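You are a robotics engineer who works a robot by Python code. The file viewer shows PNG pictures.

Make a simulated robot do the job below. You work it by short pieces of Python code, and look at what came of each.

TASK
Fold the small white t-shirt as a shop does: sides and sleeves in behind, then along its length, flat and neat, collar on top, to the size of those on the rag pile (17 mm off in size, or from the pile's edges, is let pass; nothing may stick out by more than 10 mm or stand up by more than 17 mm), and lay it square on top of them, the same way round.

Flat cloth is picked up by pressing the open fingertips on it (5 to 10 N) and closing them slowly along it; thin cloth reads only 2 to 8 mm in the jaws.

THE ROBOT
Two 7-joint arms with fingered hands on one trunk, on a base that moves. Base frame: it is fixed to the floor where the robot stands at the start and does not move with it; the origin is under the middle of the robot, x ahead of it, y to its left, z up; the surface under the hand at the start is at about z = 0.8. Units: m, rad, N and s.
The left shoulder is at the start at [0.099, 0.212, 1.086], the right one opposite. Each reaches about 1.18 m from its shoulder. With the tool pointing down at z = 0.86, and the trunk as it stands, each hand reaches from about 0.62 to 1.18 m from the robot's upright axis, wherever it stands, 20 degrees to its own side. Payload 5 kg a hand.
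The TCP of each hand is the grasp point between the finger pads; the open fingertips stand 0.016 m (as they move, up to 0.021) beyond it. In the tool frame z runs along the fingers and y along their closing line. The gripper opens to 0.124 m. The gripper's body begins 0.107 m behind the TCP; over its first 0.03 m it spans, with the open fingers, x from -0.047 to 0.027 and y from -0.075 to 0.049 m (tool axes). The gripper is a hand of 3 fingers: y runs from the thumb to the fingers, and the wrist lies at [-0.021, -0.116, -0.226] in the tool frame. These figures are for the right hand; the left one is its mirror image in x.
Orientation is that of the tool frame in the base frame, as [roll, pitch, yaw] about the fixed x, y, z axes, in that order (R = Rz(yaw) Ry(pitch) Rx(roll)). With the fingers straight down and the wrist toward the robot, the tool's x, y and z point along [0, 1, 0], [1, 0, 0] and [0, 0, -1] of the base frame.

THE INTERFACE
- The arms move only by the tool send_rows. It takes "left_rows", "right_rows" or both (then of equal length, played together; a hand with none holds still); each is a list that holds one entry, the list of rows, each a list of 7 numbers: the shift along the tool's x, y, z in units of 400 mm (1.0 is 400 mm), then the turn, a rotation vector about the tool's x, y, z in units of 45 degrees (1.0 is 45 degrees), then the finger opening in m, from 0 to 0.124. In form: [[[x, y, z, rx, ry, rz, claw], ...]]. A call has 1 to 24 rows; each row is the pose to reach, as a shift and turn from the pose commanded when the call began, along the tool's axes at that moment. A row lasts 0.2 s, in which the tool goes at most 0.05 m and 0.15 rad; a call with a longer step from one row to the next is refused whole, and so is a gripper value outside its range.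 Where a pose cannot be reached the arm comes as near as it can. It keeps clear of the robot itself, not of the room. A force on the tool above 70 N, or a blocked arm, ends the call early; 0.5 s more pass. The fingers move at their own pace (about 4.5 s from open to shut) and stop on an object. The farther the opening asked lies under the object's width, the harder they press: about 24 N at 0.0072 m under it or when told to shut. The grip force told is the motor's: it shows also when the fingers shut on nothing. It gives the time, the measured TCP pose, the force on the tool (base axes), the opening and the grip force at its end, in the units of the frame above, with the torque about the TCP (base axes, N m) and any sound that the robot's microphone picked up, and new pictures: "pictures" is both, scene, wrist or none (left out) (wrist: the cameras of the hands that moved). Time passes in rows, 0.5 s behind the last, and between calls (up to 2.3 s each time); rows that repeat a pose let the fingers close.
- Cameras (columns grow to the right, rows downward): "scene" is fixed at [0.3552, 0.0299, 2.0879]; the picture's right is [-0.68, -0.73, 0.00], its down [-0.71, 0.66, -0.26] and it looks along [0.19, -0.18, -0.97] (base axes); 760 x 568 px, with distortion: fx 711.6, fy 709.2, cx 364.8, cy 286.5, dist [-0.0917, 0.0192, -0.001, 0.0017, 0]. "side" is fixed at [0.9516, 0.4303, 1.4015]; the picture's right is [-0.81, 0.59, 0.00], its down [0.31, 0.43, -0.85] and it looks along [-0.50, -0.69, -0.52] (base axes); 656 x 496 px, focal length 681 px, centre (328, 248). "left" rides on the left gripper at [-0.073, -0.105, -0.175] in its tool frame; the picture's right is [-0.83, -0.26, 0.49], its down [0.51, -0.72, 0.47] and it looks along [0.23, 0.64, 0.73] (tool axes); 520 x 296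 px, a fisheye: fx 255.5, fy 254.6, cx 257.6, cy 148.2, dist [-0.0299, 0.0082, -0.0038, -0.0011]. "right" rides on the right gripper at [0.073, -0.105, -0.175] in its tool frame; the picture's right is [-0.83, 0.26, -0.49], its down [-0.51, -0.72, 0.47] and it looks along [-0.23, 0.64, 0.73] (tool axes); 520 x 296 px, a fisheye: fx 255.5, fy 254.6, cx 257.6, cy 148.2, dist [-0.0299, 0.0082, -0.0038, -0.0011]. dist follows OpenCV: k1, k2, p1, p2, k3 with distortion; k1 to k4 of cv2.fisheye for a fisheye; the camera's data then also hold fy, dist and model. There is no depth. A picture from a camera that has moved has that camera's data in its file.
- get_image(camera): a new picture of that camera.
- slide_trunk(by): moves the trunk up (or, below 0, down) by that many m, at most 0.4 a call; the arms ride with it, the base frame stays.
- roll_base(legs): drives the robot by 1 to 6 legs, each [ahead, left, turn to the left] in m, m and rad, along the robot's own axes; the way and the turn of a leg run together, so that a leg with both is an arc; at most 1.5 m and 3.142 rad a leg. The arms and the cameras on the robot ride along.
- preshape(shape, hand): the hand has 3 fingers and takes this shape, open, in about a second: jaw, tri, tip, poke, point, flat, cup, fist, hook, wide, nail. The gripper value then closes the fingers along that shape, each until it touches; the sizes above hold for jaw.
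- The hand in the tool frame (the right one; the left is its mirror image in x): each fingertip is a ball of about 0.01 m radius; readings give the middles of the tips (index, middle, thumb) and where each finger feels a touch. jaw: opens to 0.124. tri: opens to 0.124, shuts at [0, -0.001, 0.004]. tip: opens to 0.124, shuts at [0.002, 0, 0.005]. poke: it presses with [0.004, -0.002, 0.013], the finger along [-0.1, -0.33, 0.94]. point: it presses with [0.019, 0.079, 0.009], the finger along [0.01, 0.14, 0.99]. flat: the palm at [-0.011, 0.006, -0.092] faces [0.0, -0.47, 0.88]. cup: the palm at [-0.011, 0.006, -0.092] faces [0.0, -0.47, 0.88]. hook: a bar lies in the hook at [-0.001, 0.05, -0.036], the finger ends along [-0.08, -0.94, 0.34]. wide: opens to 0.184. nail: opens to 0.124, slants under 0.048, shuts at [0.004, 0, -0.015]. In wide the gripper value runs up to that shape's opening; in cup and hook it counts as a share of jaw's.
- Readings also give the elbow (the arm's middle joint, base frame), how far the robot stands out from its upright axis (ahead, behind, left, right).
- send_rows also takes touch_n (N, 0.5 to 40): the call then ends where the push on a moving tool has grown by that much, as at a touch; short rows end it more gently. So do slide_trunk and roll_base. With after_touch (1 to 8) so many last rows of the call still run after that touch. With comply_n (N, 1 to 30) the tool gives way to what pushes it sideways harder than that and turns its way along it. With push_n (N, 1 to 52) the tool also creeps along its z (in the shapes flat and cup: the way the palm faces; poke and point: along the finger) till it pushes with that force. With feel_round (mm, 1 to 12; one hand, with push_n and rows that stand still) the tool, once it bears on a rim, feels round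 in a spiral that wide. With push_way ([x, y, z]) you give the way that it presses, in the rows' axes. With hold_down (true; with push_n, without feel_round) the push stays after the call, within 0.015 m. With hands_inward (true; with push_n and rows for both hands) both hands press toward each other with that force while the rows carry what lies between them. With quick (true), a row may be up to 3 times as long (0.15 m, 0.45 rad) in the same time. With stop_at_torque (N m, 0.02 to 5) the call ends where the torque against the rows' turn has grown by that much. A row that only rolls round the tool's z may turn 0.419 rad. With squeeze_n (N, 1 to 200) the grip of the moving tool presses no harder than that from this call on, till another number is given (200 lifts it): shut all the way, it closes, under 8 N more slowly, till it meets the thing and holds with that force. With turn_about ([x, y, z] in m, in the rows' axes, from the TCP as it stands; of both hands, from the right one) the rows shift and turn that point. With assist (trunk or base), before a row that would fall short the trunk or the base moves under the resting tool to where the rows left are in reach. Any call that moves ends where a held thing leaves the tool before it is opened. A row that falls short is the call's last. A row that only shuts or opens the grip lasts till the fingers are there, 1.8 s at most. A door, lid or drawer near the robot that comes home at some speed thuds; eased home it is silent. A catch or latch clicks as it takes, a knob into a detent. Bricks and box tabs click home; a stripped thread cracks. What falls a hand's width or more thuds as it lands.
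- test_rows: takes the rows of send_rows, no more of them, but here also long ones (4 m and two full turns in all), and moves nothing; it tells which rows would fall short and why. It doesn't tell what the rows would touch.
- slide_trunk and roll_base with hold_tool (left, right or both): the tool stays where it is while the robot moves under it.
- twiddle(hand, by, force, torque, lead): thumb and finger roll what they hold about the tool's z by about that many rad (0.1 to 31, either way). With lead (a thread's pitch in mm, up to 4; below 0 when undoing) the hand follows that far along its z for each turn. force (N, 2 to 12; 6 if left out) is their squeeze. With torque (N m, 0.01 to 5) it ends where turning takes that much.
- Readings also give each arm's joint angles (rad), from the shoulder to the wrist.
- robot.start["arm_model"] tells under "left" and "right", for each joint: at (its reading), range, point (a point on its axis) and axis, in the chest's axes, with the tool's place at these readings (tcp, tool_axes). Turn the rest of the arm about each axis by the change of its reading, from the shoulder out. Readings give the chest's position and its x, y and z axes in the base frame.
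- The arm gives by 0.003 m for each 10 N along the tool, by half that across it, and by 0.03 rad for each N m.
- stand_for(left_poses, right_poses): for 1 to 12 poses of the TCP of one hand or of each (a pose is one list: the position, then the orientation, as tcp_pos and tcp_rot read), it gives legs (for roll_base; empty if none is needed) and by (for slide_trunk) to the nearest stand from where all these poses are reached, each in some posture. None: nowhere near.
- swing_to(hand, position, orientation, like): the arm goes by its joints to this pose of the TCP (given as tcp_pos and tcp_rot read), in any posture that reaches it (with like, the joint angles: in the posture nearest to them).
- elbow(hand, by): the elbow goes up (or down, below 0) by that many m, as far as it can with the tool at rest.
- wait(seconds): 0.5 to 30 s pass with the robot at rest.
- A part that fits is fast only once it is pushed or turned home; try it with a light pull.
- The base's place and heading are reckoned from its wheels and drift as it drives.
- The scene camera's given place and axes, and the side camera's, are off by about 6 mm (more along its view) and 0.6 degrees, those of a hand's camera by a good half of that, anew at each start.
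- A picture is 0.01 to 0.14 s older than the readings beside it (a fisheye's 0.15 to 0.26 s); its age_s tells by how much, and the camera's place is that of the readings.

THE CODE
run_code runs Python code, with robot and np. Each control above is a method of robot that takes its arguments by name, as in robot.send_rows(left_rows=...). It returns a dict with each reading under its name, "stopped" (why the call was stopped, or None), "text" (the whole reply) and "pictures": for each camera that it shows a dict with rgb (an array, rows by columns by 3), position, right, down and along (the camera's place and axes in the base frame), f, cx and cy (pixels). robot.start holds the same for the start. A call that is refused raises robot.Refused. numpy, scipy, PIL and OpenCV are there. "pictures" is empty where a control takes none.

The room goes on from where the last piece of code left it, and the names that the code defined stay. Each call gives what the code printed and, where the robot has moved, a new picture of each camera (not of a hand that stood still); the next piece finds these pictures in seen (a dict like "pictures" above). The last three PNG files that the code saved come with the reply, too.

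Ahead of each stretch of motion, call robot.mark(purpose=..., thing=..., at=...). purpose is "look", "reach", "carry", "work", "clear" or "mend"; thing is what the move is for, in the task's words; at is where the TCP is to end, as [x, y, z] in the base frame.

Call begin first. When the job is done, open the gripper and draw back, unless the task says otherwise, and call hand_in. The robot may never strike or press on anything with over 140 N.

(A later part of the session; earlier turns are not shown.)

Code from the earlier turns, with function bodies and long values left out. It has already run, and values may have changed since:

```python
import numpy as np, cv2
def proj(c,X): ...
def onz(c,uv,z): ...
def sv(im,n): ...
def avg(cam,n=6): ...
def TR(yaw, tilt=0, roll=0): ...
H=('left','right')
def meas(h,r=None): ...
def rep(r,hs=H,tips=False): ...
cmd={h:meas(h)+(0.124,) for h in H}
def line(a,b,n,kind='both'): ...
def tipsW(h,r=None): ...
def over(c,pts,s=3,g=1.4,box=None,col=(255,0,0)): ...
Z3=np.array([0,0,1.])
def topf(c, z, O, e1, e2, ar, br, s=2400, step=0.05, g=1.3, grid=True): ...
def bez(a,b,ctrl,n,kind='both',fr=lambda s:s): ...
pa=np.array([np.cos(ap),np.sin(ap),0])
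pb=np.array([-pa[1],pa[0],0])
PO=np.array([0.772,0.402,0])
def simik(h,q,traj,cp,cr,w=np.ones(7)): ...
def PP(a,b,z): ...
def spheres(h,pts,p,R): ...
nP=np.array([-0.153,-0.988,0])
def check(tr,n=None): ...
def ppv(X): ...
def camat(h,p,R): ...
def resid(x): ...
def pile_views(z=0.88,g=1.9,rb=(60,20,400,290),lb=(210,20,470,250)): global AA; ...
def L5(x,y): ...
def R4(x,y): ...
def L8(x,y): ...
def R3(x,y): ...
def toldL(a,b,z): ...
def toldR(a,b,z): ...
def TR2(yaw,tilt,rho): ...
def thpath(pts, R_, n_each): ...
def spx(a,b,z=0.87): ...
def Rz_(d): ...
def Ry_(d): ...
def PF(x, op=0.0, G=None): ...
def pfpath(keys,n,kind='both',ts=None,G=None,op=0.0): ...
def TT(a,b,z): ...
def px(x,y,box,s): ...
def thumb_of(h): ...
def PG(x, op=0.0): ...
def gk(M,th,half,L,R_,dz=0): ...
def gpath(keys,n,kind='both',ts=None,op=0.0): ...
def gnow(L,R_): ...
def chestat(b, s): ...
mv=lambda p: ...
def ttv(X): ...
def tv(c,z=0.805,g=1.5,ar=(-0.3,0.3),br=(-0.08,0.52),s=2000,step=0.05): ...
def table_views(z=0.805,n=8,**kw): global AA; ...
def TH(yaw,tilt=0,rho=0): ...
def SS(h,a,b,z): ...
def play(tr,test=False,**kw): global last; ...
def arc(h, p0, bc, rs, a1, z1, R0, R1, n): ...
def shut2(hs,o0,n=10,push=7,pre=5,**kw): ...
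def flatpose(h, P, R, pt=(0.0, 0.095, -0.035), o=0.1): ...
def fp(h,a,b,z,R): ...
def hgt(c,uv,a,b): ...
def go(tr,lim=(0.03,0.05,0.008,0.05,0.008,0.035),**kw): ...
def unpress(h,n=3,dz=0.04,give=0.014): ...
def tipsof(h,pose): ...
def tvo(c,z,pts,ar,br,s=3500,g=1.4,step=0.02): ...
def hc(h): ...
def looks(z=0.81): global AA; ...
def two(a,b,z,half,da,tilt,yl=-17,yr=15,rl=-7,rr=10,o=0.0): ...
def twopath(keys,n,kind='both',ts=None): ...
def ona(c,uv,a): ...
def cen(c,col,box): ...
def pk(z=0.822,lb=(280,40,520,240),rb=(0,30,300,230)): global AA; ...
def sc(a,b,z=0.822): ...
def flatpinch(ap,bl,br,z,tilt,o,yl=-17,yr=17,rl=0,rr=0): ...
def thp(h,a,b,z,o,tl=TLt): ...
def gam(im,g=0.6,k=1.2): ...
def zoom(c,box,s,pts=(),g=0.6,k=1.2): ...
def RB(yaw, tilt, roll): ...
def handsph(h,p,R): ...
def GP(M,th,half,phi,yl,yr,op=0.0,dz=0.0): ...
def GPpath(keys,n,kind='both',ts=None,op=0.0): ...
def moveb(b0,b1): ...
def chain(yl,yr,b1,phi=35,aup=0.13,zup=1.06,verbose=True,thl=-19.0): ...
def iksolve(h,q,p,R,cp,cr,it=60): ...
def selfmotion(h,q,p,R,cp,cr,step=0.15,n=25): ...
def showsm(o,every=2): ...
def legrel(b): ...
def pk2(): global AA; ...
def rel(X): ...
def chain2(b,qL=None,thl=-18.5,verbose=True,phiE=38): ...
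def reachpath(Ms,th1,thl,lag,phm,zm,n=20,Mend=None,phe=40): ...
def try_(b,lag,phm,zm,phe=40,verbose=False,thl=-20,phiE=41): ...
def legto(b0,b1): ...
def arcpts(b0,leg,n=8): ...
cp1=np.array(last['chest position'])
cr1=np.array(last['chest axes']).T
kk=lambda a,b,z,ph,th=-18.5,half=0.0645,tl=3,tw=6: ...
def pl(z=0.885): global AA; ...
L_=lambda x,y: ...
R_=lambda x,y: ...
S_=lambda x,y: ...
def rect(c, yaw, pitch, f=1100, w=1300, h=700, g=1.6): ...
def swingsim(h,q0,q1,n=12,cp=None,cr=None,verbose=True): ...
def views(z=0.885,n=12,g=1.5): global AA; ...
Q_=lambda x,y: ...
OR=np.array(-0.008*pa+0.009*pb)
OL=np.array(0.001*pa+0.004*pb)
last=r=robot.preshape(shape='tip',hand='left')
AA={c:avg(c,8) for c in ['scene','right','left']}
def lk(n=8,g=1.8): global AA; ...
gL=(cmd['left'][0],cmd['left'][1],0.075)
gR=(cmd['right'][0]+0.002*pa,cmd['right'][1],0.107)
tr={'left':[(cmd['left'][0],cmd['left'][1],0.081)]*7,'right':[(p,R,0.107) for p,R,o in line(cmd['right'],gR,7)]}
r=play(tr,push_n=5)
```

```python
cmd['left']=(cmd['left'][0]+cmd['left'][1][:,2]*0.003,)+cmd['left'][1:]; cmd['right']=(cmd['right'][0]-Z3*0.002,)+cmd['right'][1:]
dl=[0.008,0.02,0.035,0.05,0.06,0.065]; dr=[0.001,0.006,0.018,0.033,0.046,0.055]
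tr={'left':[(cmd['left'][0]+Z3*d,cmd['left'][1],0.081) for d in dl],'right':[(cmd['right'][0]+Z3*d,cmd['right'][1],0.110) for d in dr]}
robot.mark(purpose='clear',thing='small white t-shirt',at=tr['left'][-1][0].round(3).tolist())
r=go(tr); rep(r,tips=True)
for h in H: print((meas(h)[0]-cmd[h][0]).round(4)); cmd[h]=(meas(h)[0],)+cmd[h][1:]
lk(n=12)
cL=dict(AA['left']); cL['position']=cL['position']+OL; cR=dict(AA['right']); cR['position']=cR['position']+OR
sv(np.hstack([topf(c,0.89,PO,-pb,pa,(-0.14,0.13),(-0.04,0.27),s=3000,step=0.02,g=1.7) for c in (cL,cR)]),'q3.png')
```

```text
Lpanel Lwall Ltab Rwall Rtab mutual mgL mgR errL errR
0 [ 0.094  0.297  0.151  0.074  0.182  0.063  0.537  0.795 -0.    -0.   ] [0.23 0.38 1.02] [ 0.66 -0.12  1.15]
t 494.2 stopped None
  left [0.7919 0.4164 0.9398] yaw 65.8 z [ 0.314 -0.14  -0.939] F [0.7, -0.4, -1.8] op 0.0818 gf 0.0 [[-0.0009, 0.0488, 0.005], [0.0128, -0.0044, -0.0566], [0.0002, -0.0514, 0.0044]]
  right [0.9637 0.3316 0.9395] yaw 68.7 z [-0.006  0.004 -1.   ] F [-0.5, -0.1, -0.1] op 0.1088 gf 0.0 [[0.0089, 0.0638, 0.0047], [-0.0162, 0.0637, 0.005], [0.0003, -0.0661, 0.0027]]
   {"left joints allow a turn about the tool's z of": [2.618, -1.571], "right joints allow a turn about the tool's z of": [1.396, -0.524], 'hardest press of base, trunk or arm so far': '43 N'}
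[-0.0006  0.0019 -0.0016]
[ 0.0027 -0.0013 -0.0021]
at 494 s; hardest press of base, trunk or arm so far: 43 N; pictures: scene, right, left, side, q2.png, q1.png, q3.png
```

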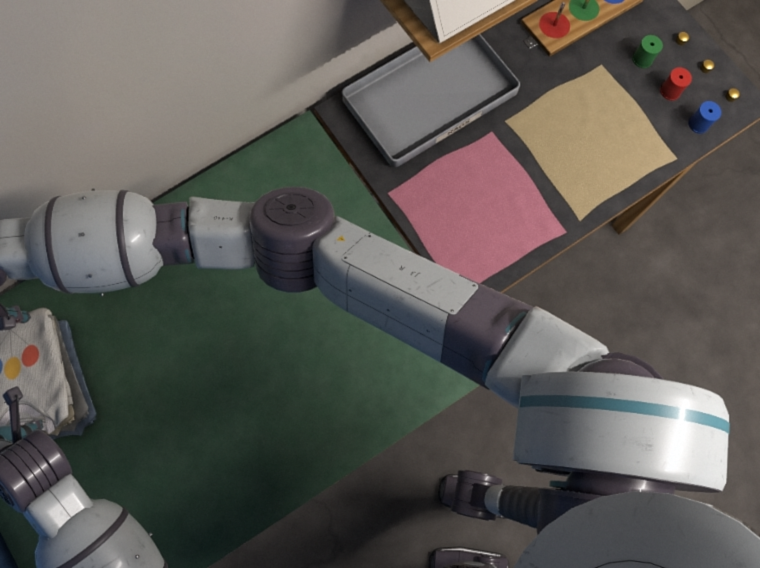

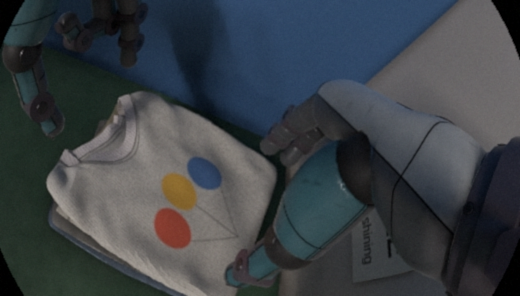

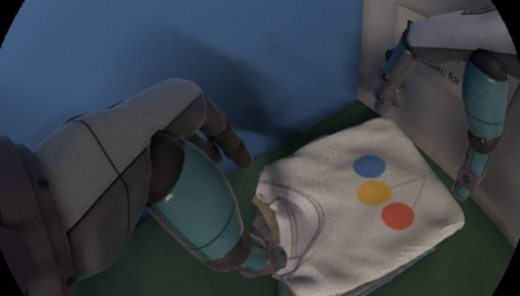

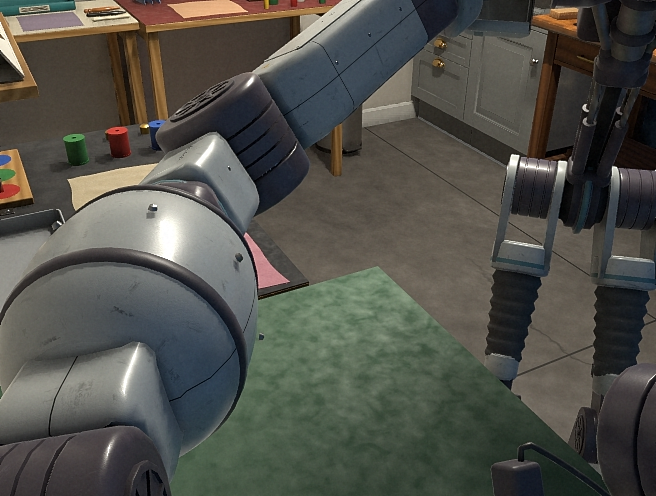

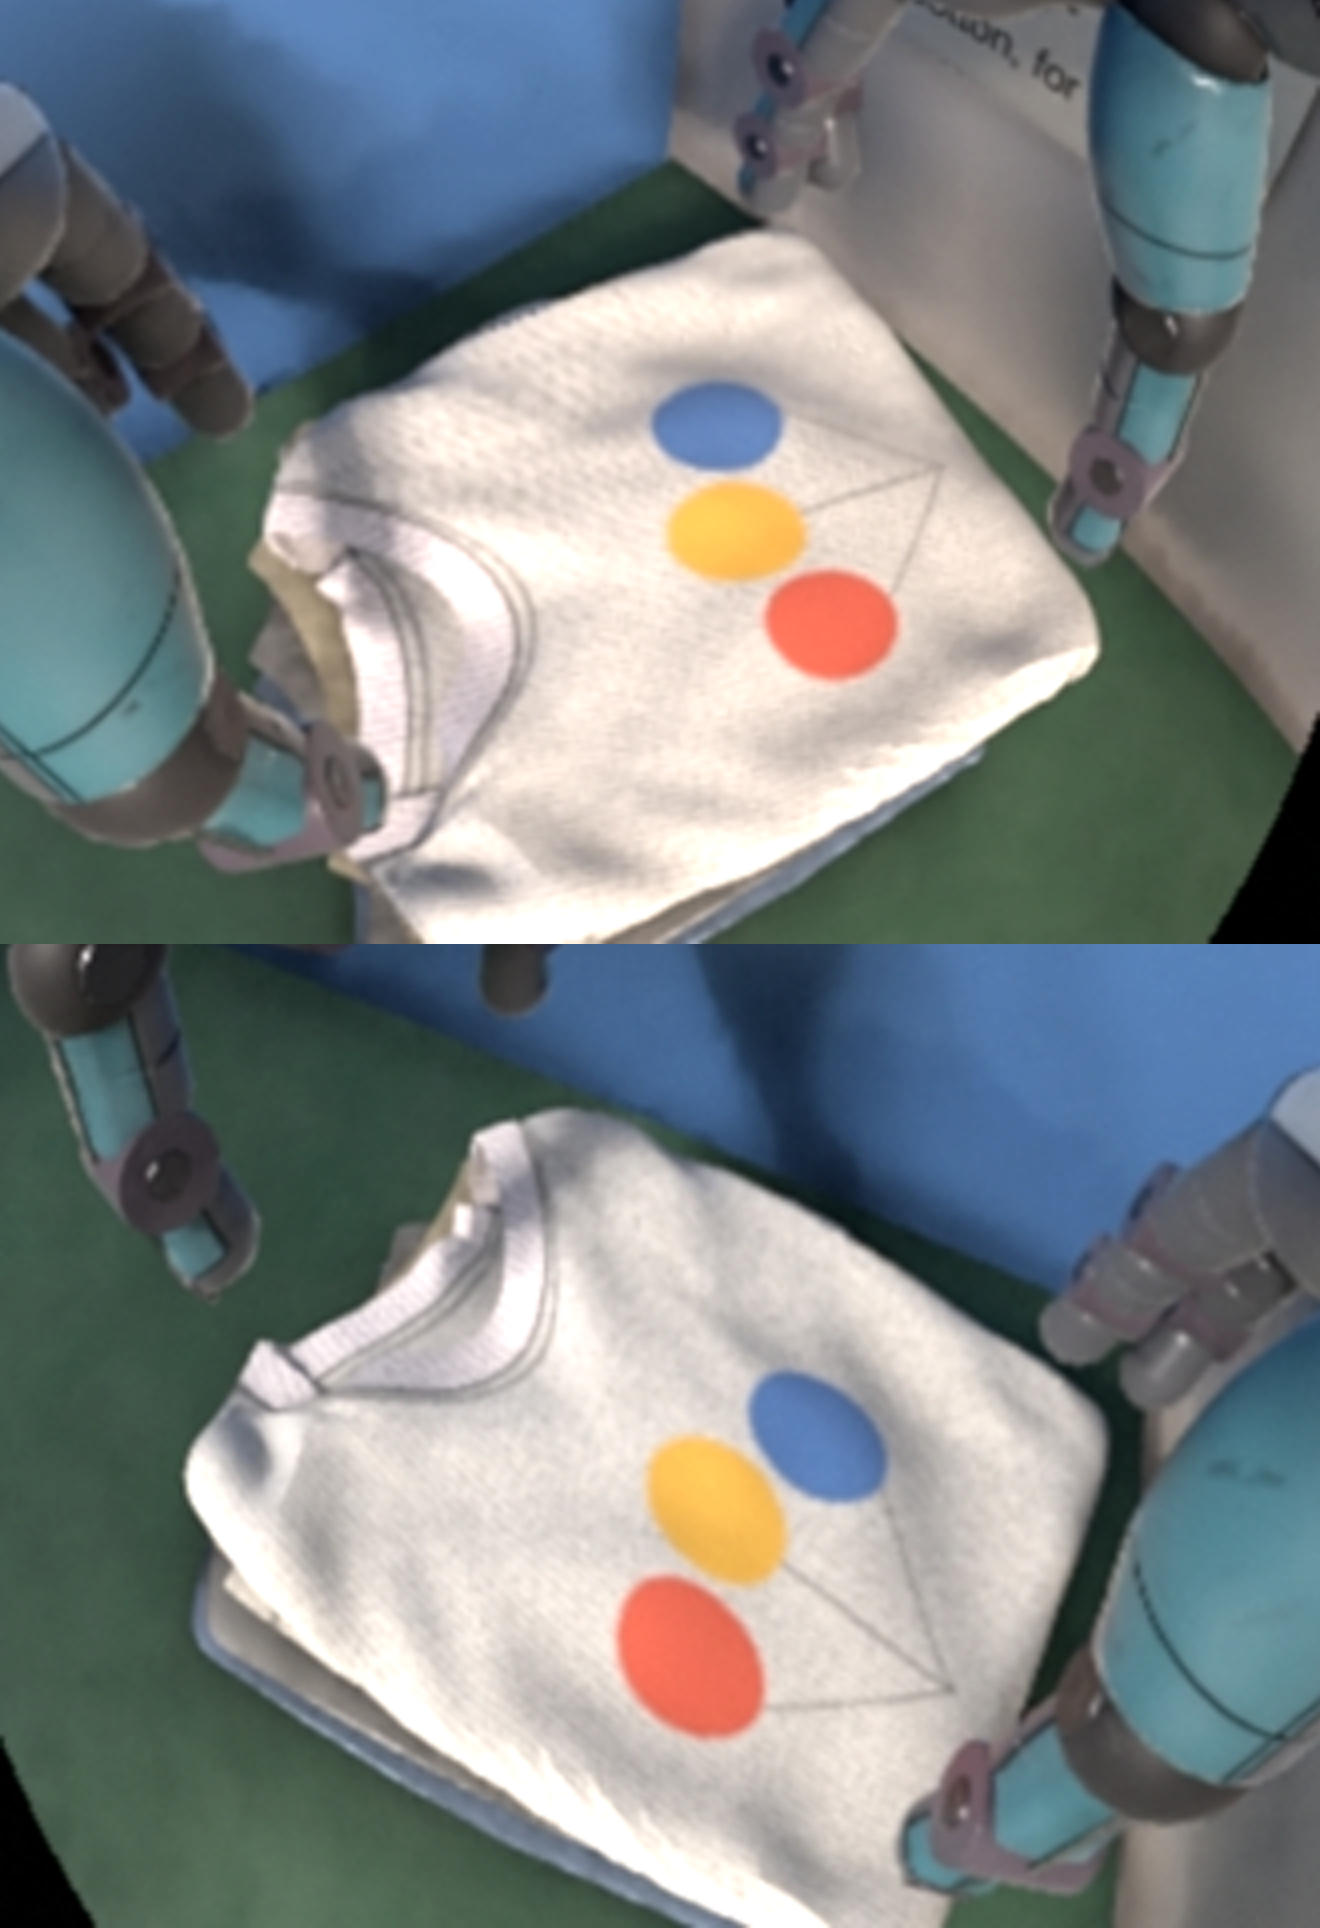

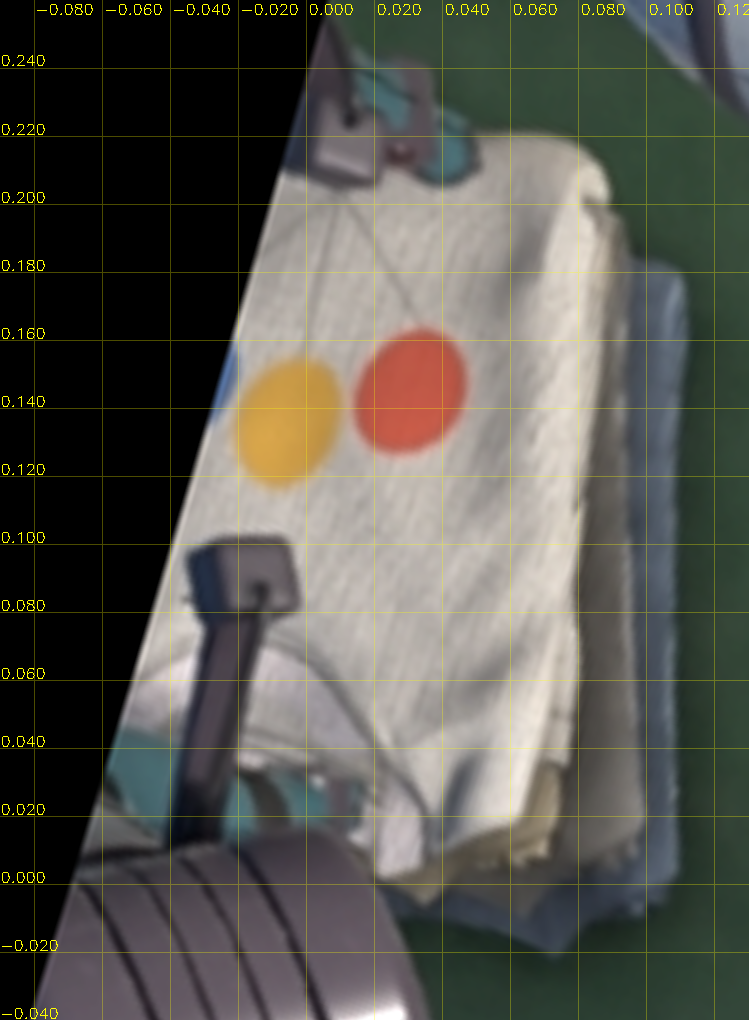

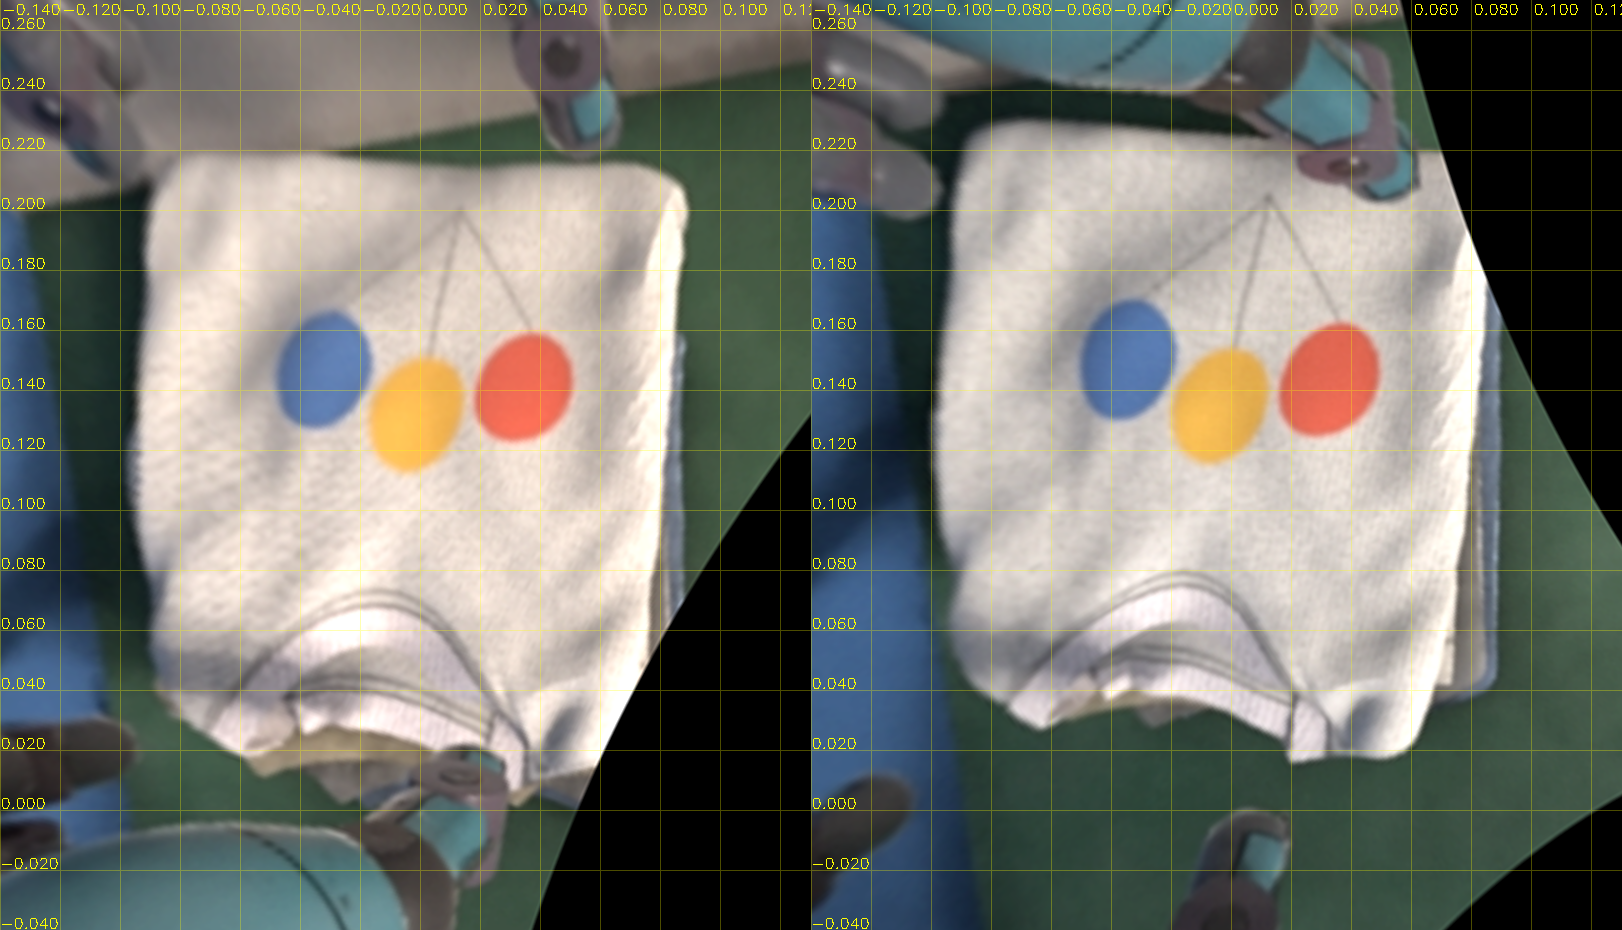

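```python
AV2={k:dict(v) for k,v in AA.items()}
print('left cam wall foot',[ppv(onz(cL,(190+x/4-.5,60+y/4-.5),0.797)) for x,y in ((150,462),(400,315),(668,160))])
print('right cam wall foot',[ppv(onz(cR,(x/4-.5,50+(y-944)/4-.5),0.797)) for x,y in ((220,962),(600,1112),(1040,1288))])
for a_ in (0,0.11,0.3): print('model wall b at',a_,((PP(a_,0,0)-[0.71,0.585,0])@nP)/(-(pb@nP)))
def fingpose(a,b,z,R,o):  # mid of the two right fingertips at a scene-frame place
    return (PP(a,b,z)-OR-R@np.array([-0.0035,o/2+0.01,0.005]),R,o)
RT=TR2(68,-20,0); OPT=0.08
hov=fingpose(0.105,0.118,0.975,RT,OPT)
gLw=(PP(-0.13,-0.035,0.985),TR2(38,14,-6),0.081)
tr={'left':line(cmd['left'],gLw,10),'right':line(cmd['right'],hov,10)}
for st in (fingpose(0.105,0.125,0.877,RT,OPT),fingpose(0.105,0.10,0.877,RT,OPT)):
    tr['right']+=line(tr['right'][-1],st,5); tr['left']+=[gLw]*5
print(check(tr,5).round(3)); print(play(tr,test=True)[:200])
print('cam at hover',ppv(camat('right',*hov[:2])['position']+OR))
for p,R,o in (hov,tr['right'][14]):
    print([round(float((p+OR+R@np.array(t)-[0.71,0.585,0])@nP),3) for t in ([0.02,0.075,-0.02],[0.02,0.08,-0.055],[0.03,0.055,-0.115],[0.02,0.04,-0.137])],[ppv(x+OR) for x in tipsof('right',(p,R,o))])
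```

```text
left cam wall foot [array([-0.012 ,  0.1653,  0.797 ]), array([0.1087, 0.1881, 0.797 ]), array([0.2688, 0.2157, 0.797 ])]
right cam wall foot [array([-0.1738,  0.1369,  0.797 ]), array([0.0234, 0.1704, 0.797 ]), array([0.224 , 0.2075, 0.797 ])]
model wall b at 0 0.17444459604660412
model wall b at 0.11 0.19542263823962241
model wall b at 0.3 0.23165743839119957
   Lpanel Lwall Ltab Rwall Rtab mutual mgL mgR errL errR
0 [ 0.095  0.307  0.18   0.076  0.238  0.07   0.553  0.68  -0.001 -0.001] [0.16 0.43 1.  ] [ 0.64 -0.04  1.19]
1 [ 0.117  0.383  0.21   0.113  0.273  0.113  0.555  0.078 -0.001 -0.004] [0.09 0.48 1.01] [0.58 0.08 1.26]
2 [ 0.117  0.435  0.236  0.141  0.195  0.087  0.579  0.078 -0.    -0.02 ] [0.09 0.48 1.01] [0.57 0.08 1.21]
3 [ 0.117  0.435  0.236  0.139  0.195  0.081  0.579  0.078 -0.    -0.016] [0.09 0.48 1.01] [0.56 0.09 1.22]
[ 0.095  0.307  0.18   0.076  0.195  0.07   0.553  0.078 -0.001 -0.02 ]
right hand would fall short: row 10, 11, 12, 13, 14, 15, 16, 17, 18 (row 10: the arm is stretched; short by 0.006 m and 0.017 rad; the last pose is in reach with the trunk moved by -0.05 m; with assis
cam at hover [0.0253 0.0378 1.1963]
[0.039, 0.022, 0.023, 0.032] [array([0.0925, 0.1183, 0.9751]), array([0.117 , 0.1178, 0.9749]), array([0.0976, 0.0245, 1.0113])]
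[0.032, 0.015, 0.016, 0.025] [array([0.0925, 0.1253, 0.8771]), array([0.117 , 0.1248, 0.8769]), array([0.0976, 0.0315, 0.9133])]
at 494 s; hardest press of base, trunk or arm so far: 43 N; pictures: scene, side
```

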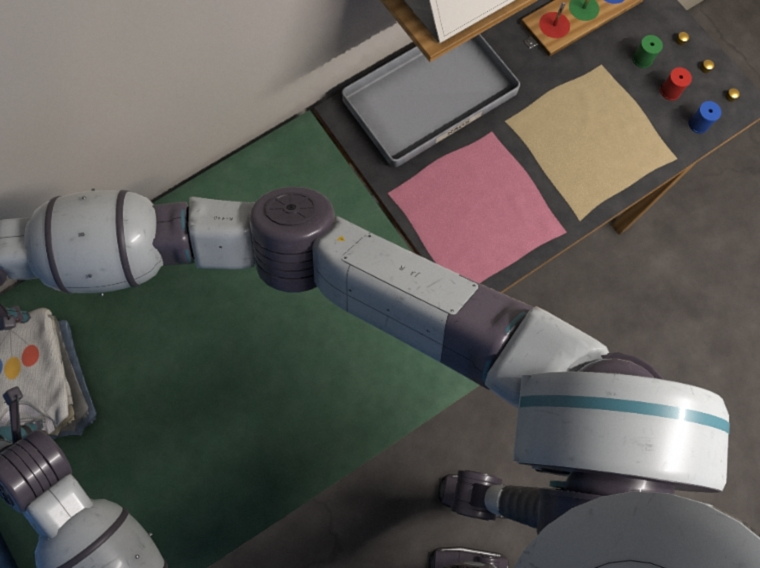

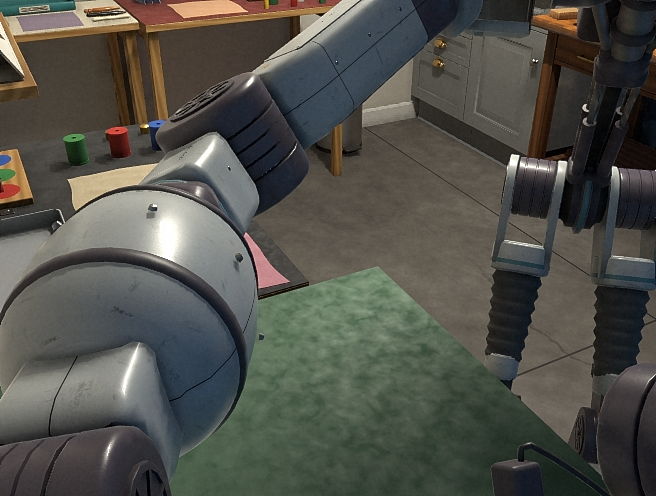

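```python
def lfing(a,b,z,R,o=0.124):  # mid of the two left fingertips at a scene-frame place
    return (PP(a,b,z)-OL-R@np.array([0.0035,o/2+0.0097,0.005]),R,o)
WP=PP(0.1087,0.188,0)
def wallgap(h,pose):
    p,R,o=pose; sg=1 if h=='right' else -1
    return [round(float((p+(OL if h=='left' else OR)+R@np.array([sg*x,y,z])-WP)@nP),3) for x,y,z in ([0.02,0.088,-0.02],[0.02,0.091,-0.055],[0.03,0.055,-0.115],[0.02,0.04,-0.137],[-0.03,0.091,-0.04])]
hov=lfing(0.108,0.116,1.0,TR2(70,-26,-4)); RT=TR2(68,-15,0)
gRw=(PP(0.07,-0.19,0.95),TR(58,40),0.124)
tr={'left':line(cmd['left'],hov,12),'right':bez(cmd['right'],gRw,[(cmd['right'][0]+gRw[0])/2+Z3*0.05],12)}
trA={h:list(tr[h]) for h in H}
for st in (lfing(0.11,0.124,0.878,RT),lfing(0.11,0.10,0.878,RT)):
    tr['left']+=line(tr['left'][-1],st,6); tr['right']+=[gRw]*6
print(check(tr,3).round(3)); print(play(tr,test=True)[:200])
print('cam at hover',ppv(camat('left',*hov[:2])['position']+OL),wallgap('left',hov),wallgap('left',tr['left'][17]),[ppv(x+OL) for x in tipsof('left',tr['left'][17])])
o=simik('right',last['right_joint angles'],tr['right'],cp1,cr1); print('shelf',min((np.linalg.norm(spheres('right',x[1],*ps[:2])[0]-[0.753,-0.486,1.11],axis=1)-spheres('right',x[1],*ps[:2])[1]).min() for x,ps in zip(o,tr['right'])))
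print(proj(camat('left',*hov[:2]),[PP(a_,0.1,0.88) for a_ in (0.03,0.11,0.22)]))
```

```text
Lpanel Lwall Ltab Rwall Rtab mutual mgL mgR errL errR
0 [ 0.082  0.274  0.185  0.083  0.23   0.058  0.479  0.936 -0.002 -0.   ] [0.27 0.37 1.05] [ 0.66 -0.22  1.12]
1 [ 0.068  0.223  0.215  0.141  0.203  0.085  0.373  0.89  -0.    -0.   ] [0.32 0.35 1.11] [ 0.64 -0.32  1.09]
2 [ 0.055  0.172  0.263  0.2    0.164  0.126  0.217  0.634 -0.001 -0.   ] [0.38 0.31 1.21] [ 0.59 -0.39  1.05]
3 [ 0.046  0.137  0.318  0.249  0.116  0.195  0.053  0.514 -0.036 -0.002] [0.4  0.27 1.28] [ 0.54 -0.43  1.  ]
4 [ 0.048  0.134  0.264  0.27   0.115  0.174  0.053  0.515 -0.031 -0.   ] [0.4  0.26 1.25] [ 0.54 -0.43  1.  ]
5 [ 0.057  0.13   0.199  0.27   0.115  0.127  0.053  0.515 -0.03  -0.   ] [0.4  0.25 1.21] [ 0.54 -0.43  1.  ]
6 [ 0.065  0.131  0.199  0.27   0.115  0.116  0.045  0.515 -0.027 -0.   ] [0.4  0.24 1.21] [ 0.54 -0.43  1.  ]
7 [ 0.079  0.133  0.199  0.27   0.115  0.11   0.034  0.515 -0.02  -0.   ] [0.41 0.24 1.21] [ 0.54 -0.43  1.  ]
[ 0.046  0.13   0.185  0.083  0.115  0.058  0.034  0.514 -0.036 -0.002]
left hand would fall short: row 10, 11, 12, 13, 14, 15, 16, 17, 18, 19, 20, 21, 22, 23, 24 (row 10: the arm is stretched; short by 0.004 m and 0.017 rad; the last pose is in reach with the trunk moved
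cam at hover [0.1675 0.0357 1.244 ] [0.05, 0.032, 0.039, 0.04, 0.029] [0.047, 0.035, 0.056, 0.062, 0.028] [array([0.1225, 0.1236, 0.878 ]), array([0.098 , 0.1251, 0.8778]), array([ 0.1077, -0.0148,  0.9173])]
shelf 0.10350562989135344
[[225.6606 188.2796]
 [270.425  162.8258]
 [335.2179 124.8156]]
at 494 s; hardest press of base, trunk or arm so far: 43 N; pictures: scene, side
```

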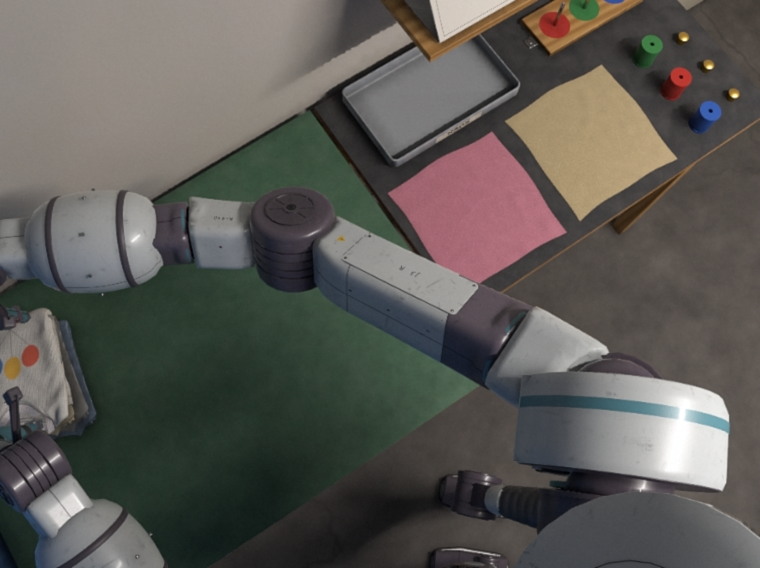

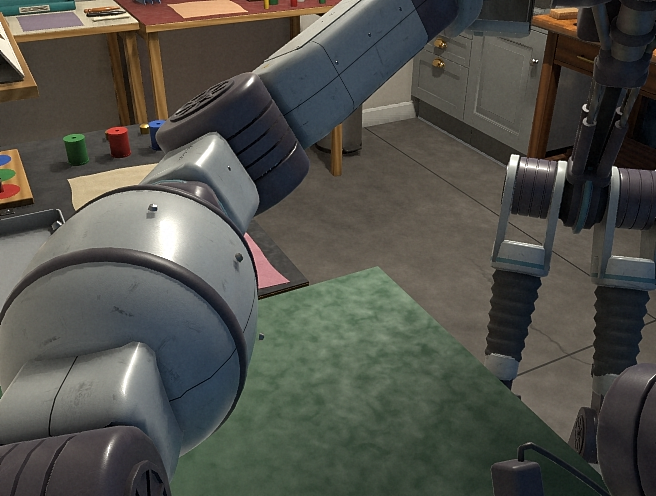

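```python
def lidx(a,b,z,R,o=0.118):  # left index tip (shape tip) at a scene-frame place
    return (PP(a,b,z)-OL-R@np.array([-0.001,o/2+0.0085,0.0045]),R,o)
hov=lidx(0.108,0.116,0.99,TR2(70,-27,-19)); RT=TR2(68,-15,-20)
tr={'left':line(cmd['left'],hov,12),'right':bez(cmd['right'],gRw,[(cmd['right'][0]+gRw[0])/2+Z3*0.05],12)}
tr['left']=[(p,R,0.118) for p,R,o in tr['left']]
trB={h:list(tr[h]) for h in H}
for st in (lidx(0.11,0.124,0.878,RT),lidx(0.11,0.10,0.878,RT)):
    trB['left']+=line(trB['left'][-1],st,6); trB['right']+=[gRw]*6
print(check(trB,6).round(3)); t_=play(trB,test=True); print(t_[:200]); assert t_.startswith('every')
print('cam at hover',ppv(camat('left',*hov[:2])['position']+OL),wallgap('left',hov),wallgap('left',trB['left'][17]))
assert min(wallgap('left',hov))>0.02
robot.mark(purpose='reach',thing='small white t-shirt',at=hov[0].round(3).tolist())
r=go(tr); rep(r,tips=True)
for h in H: print(h,r[h+'_joint angles'],r[h+'_elbow'])
def vw(z=0.89,n=12,g=1.6):
    global AA,cL,cR
    AA={c:avg(c,n) for c in ['scene','right','left']}
    cL=dict(AA['left']); cL['position']=cL['position']+OL; cR=dict(AA['right']); cR['position']=cR['position']+OR
    sv(np.hstack([topf(c,z,PO,-pb,pa,(-0.14,0.13),(-0.04,0.27),s=3000,step=0.02,g=g_) for c,g_ in ((cL,g),(AA['scene'],1.35))]),'q1.png')
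    sv(np.vstack([over(AA['left'],[],s=3,g=g),over(AA['right'],[],s=3,g=g)]),'q2.png')
vw()
```

```text
Lpanel Lwall Ltab Rwall Rtab mutual mgL mgR errL errR
0 [ 0.062  0.252  0.183  0.083  0.203  0.062  0.435  0.89  -0.002 -0.   ] [0.29 0.37 1.08] [ 0.64 -0.32  1.09]
1 [ 0.033  0.204  0.232  0.2    0.116  0.134  0.287  0.514 -0.002 -0.002] [0.36 0.34 1.19] [ 0.54 -0.43  1.  ]
2 [ 0.035  0.205  0.184  0.27   0.115  0.167  0.293  0.515 -0.002 -0.   ] [0.33 0.33 1.1 ] [ 0.54 -0.43  1.  ]
3 [ 0.051  0.206  0.184  0.27   0.115  0.148  0.324  0.515 -0.    -0.   ] [0.32 0.33 1.08] [ 0.54 -0.43  1.  ]
[ 0.033  0.204  0.183  0.083  0.115  0.062  0.287  0.514 -0.002 -0.002]
every row is in reach
left fingertips at the last pose, as now bent (base frame): [[0.898, 0.44, 0.882], [0.85, 0.421, 0.946], [0.853, 0.354, 0.907]]
right fingertips at the last pose, as now bent (ba
cam at hover [0.0985 0.0439 1.2388] [0.044, 0.024, 0.027, 0.026, 0.023] [0.04, 0.026, 0.042, 0.046, 0.02]
   Lpanel Lwall Ltab Rwall Rtab mutual mgL mgR errL errR
0 [ 0.033  0.204  0.183  0.083  0.116  0.062  0.287  0.514 -0.002 -0.002] [0.36 0.34 1.19] [ 0.54 -0.43  1.  ]
t 497.2 stopped None
  left [0.8789 0.4211 1.0219] yaw 60.8 z [ 0.119 -0.523 -0.844] F [1.0, -0.5, -1.9] op 0.1126 gf 0.0 [[0.0004, 0.0658, 0.0047], [0.0128, -0.0044, -0.0566], [-0.0003, -0.0703, 0.0033]]
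  right [0.7748 0.1995 0.9517] yaw 57.8 z [ 0.332  0.546 -0.77 ] F [-0.4, 0.4, -0.4] op 0.1166 gf 0.1 [[0.0083, 0.0711, 0.0042], [-0.0156, 0.071, 0.0049], [0.0003, -0.0733, 0.0021]]
   {"left joints allow a turn about the tool's z of": [1.222, -0.175], "right joints allow a turn about the tool's z of": [2.793, -0.524], 'hardest press of base, trunk or arm so far': '43 N'}
left [1.719, -0.086, -0.74, 0.581, 0.726, -1.393, 1.056] [0.3571, 0.3451, 1.1949]
right [0.737, 0.906, -0.541, 1.997, 0.267, -0.499, 0.71] [0.539, -0.431, 1.0041]
at 499 s; hardest press of base, trunk or arm so far: 43 N; pictures: scene, right, left, side, q1.png, q2.png
```

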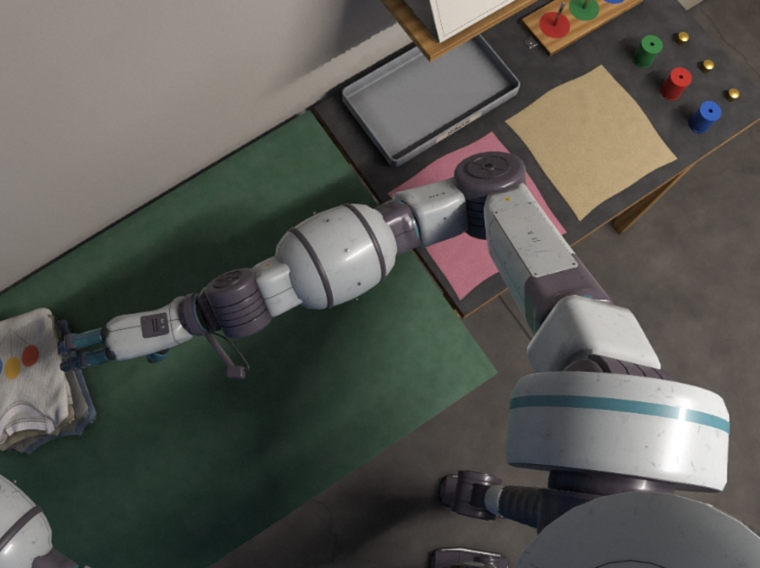

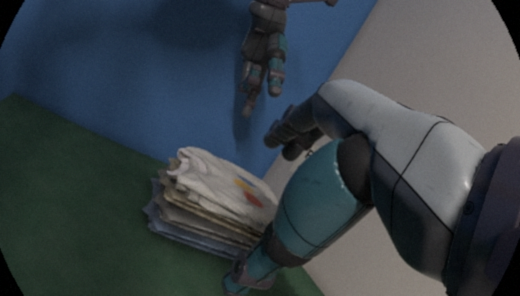

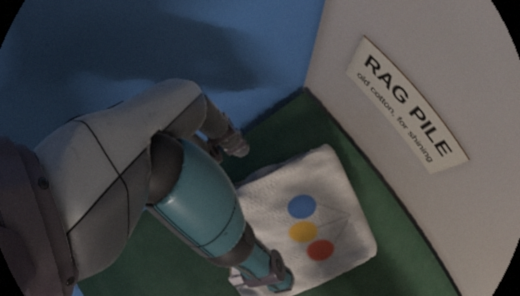

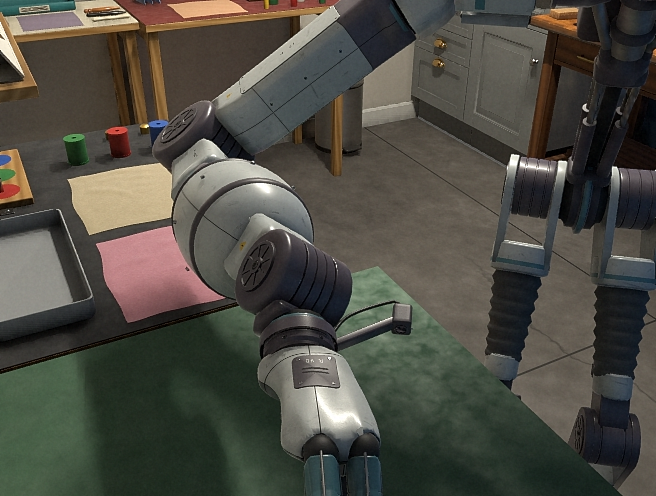

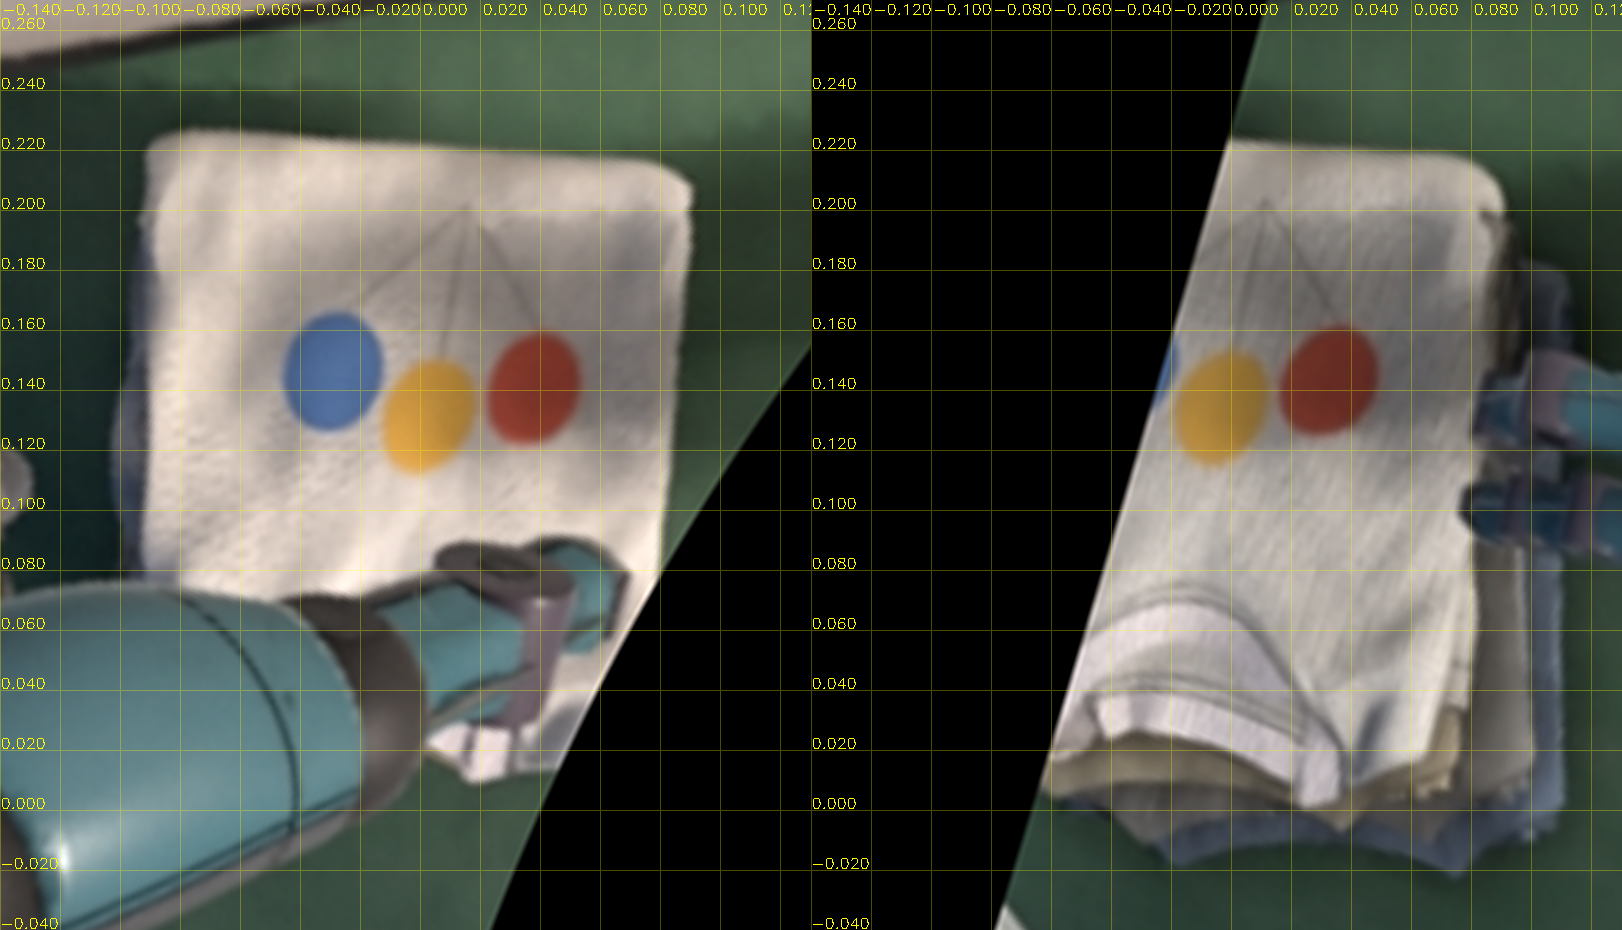

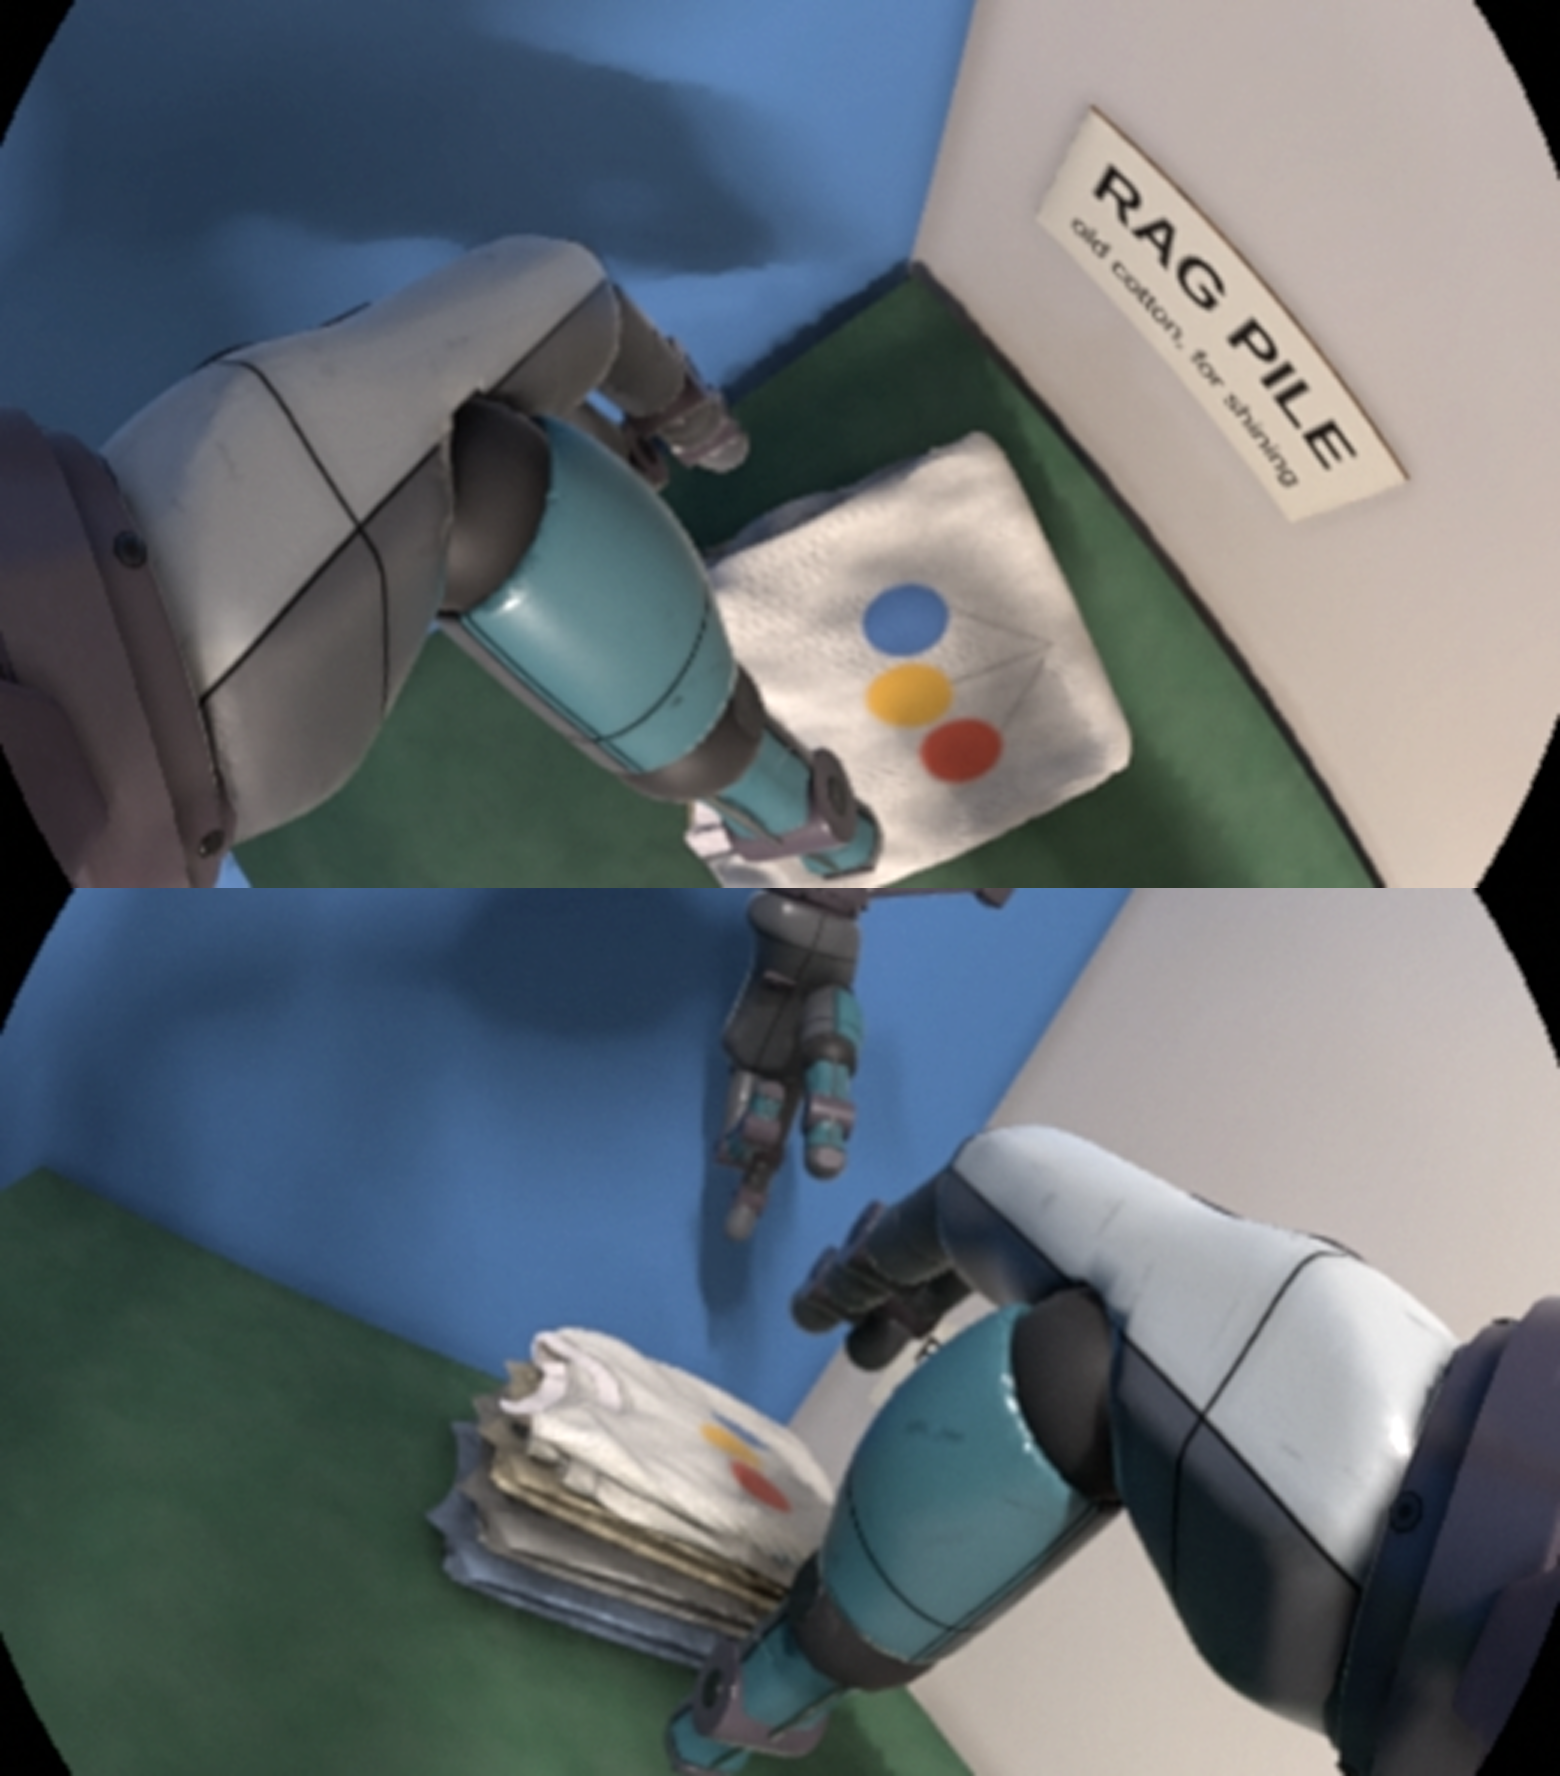

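```python
def lidt(a,b,z,R,o=0.118):  # told frame, with the fingertip as it reads now
    return (PP(a,b,z)-R@np.array([0.0004,0.0658,0.0047]),R,o)
RT=TR2(68,-17,-20)
p1=lidt(0.118,0.119,0.895,RT); p2=lidt(0.118,0.119,0.878,RT); p3=lidt(0.118,0.093,0.878,RT)
print(wallgap('left',p1))
tr={'left':line(cmd['left'],p1,5)+bez(p1,p3,[p2[0],p2[0]],8)}
robot.mark(purpose='work',thing='small white t-shirt',at=p3[0].round(3).tolist())
r=go(tr); rep(r,['left'],tips=True); print([ppv(x) for x in tipsW('left')])
vw(n=8)
```

```text
[0.041, 0.026, 0.039, 0.043, 0.02]
   Lpanel Lwall Ltab Rwall Rtab mutual mgL mgR errL errR
0 [ 0.035  0.194  0.186  0.27   0.114  0.153  0.318  0.515 -0.002 -0.   ] [0.33 0.34 1.11] [ 0.54 -0.43  1.  ]
t 502.1 stopped None
  left [0.8843 0.3963 0.9001] yaw 62.2 z [ 0.196 -0.39  -0.9  ] F [1.0, -0.4, -1.7] op 0.1126 gf 0.1 [[0.0004, 0.0658, 0.0047], [0.0128, -0.0044, -0.0566], [-0.0003, -0.0703, 0.0033]]
   {"left joints allow a turn about the tool's z of": [1.396, -0.349], 'hardest press of base, trunk or arm so far': '43 N'}
[array([0.1178, 0.0936, 0.8778]), array([0.0772, 0.0457, 0.9478]), array([ 0.0994, -0.0357,  0.9164])]
at 503 s; hardest press of base, trunk or arm so far: 43 N; pictures: scene, left, side, q1.png, q2.png
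```

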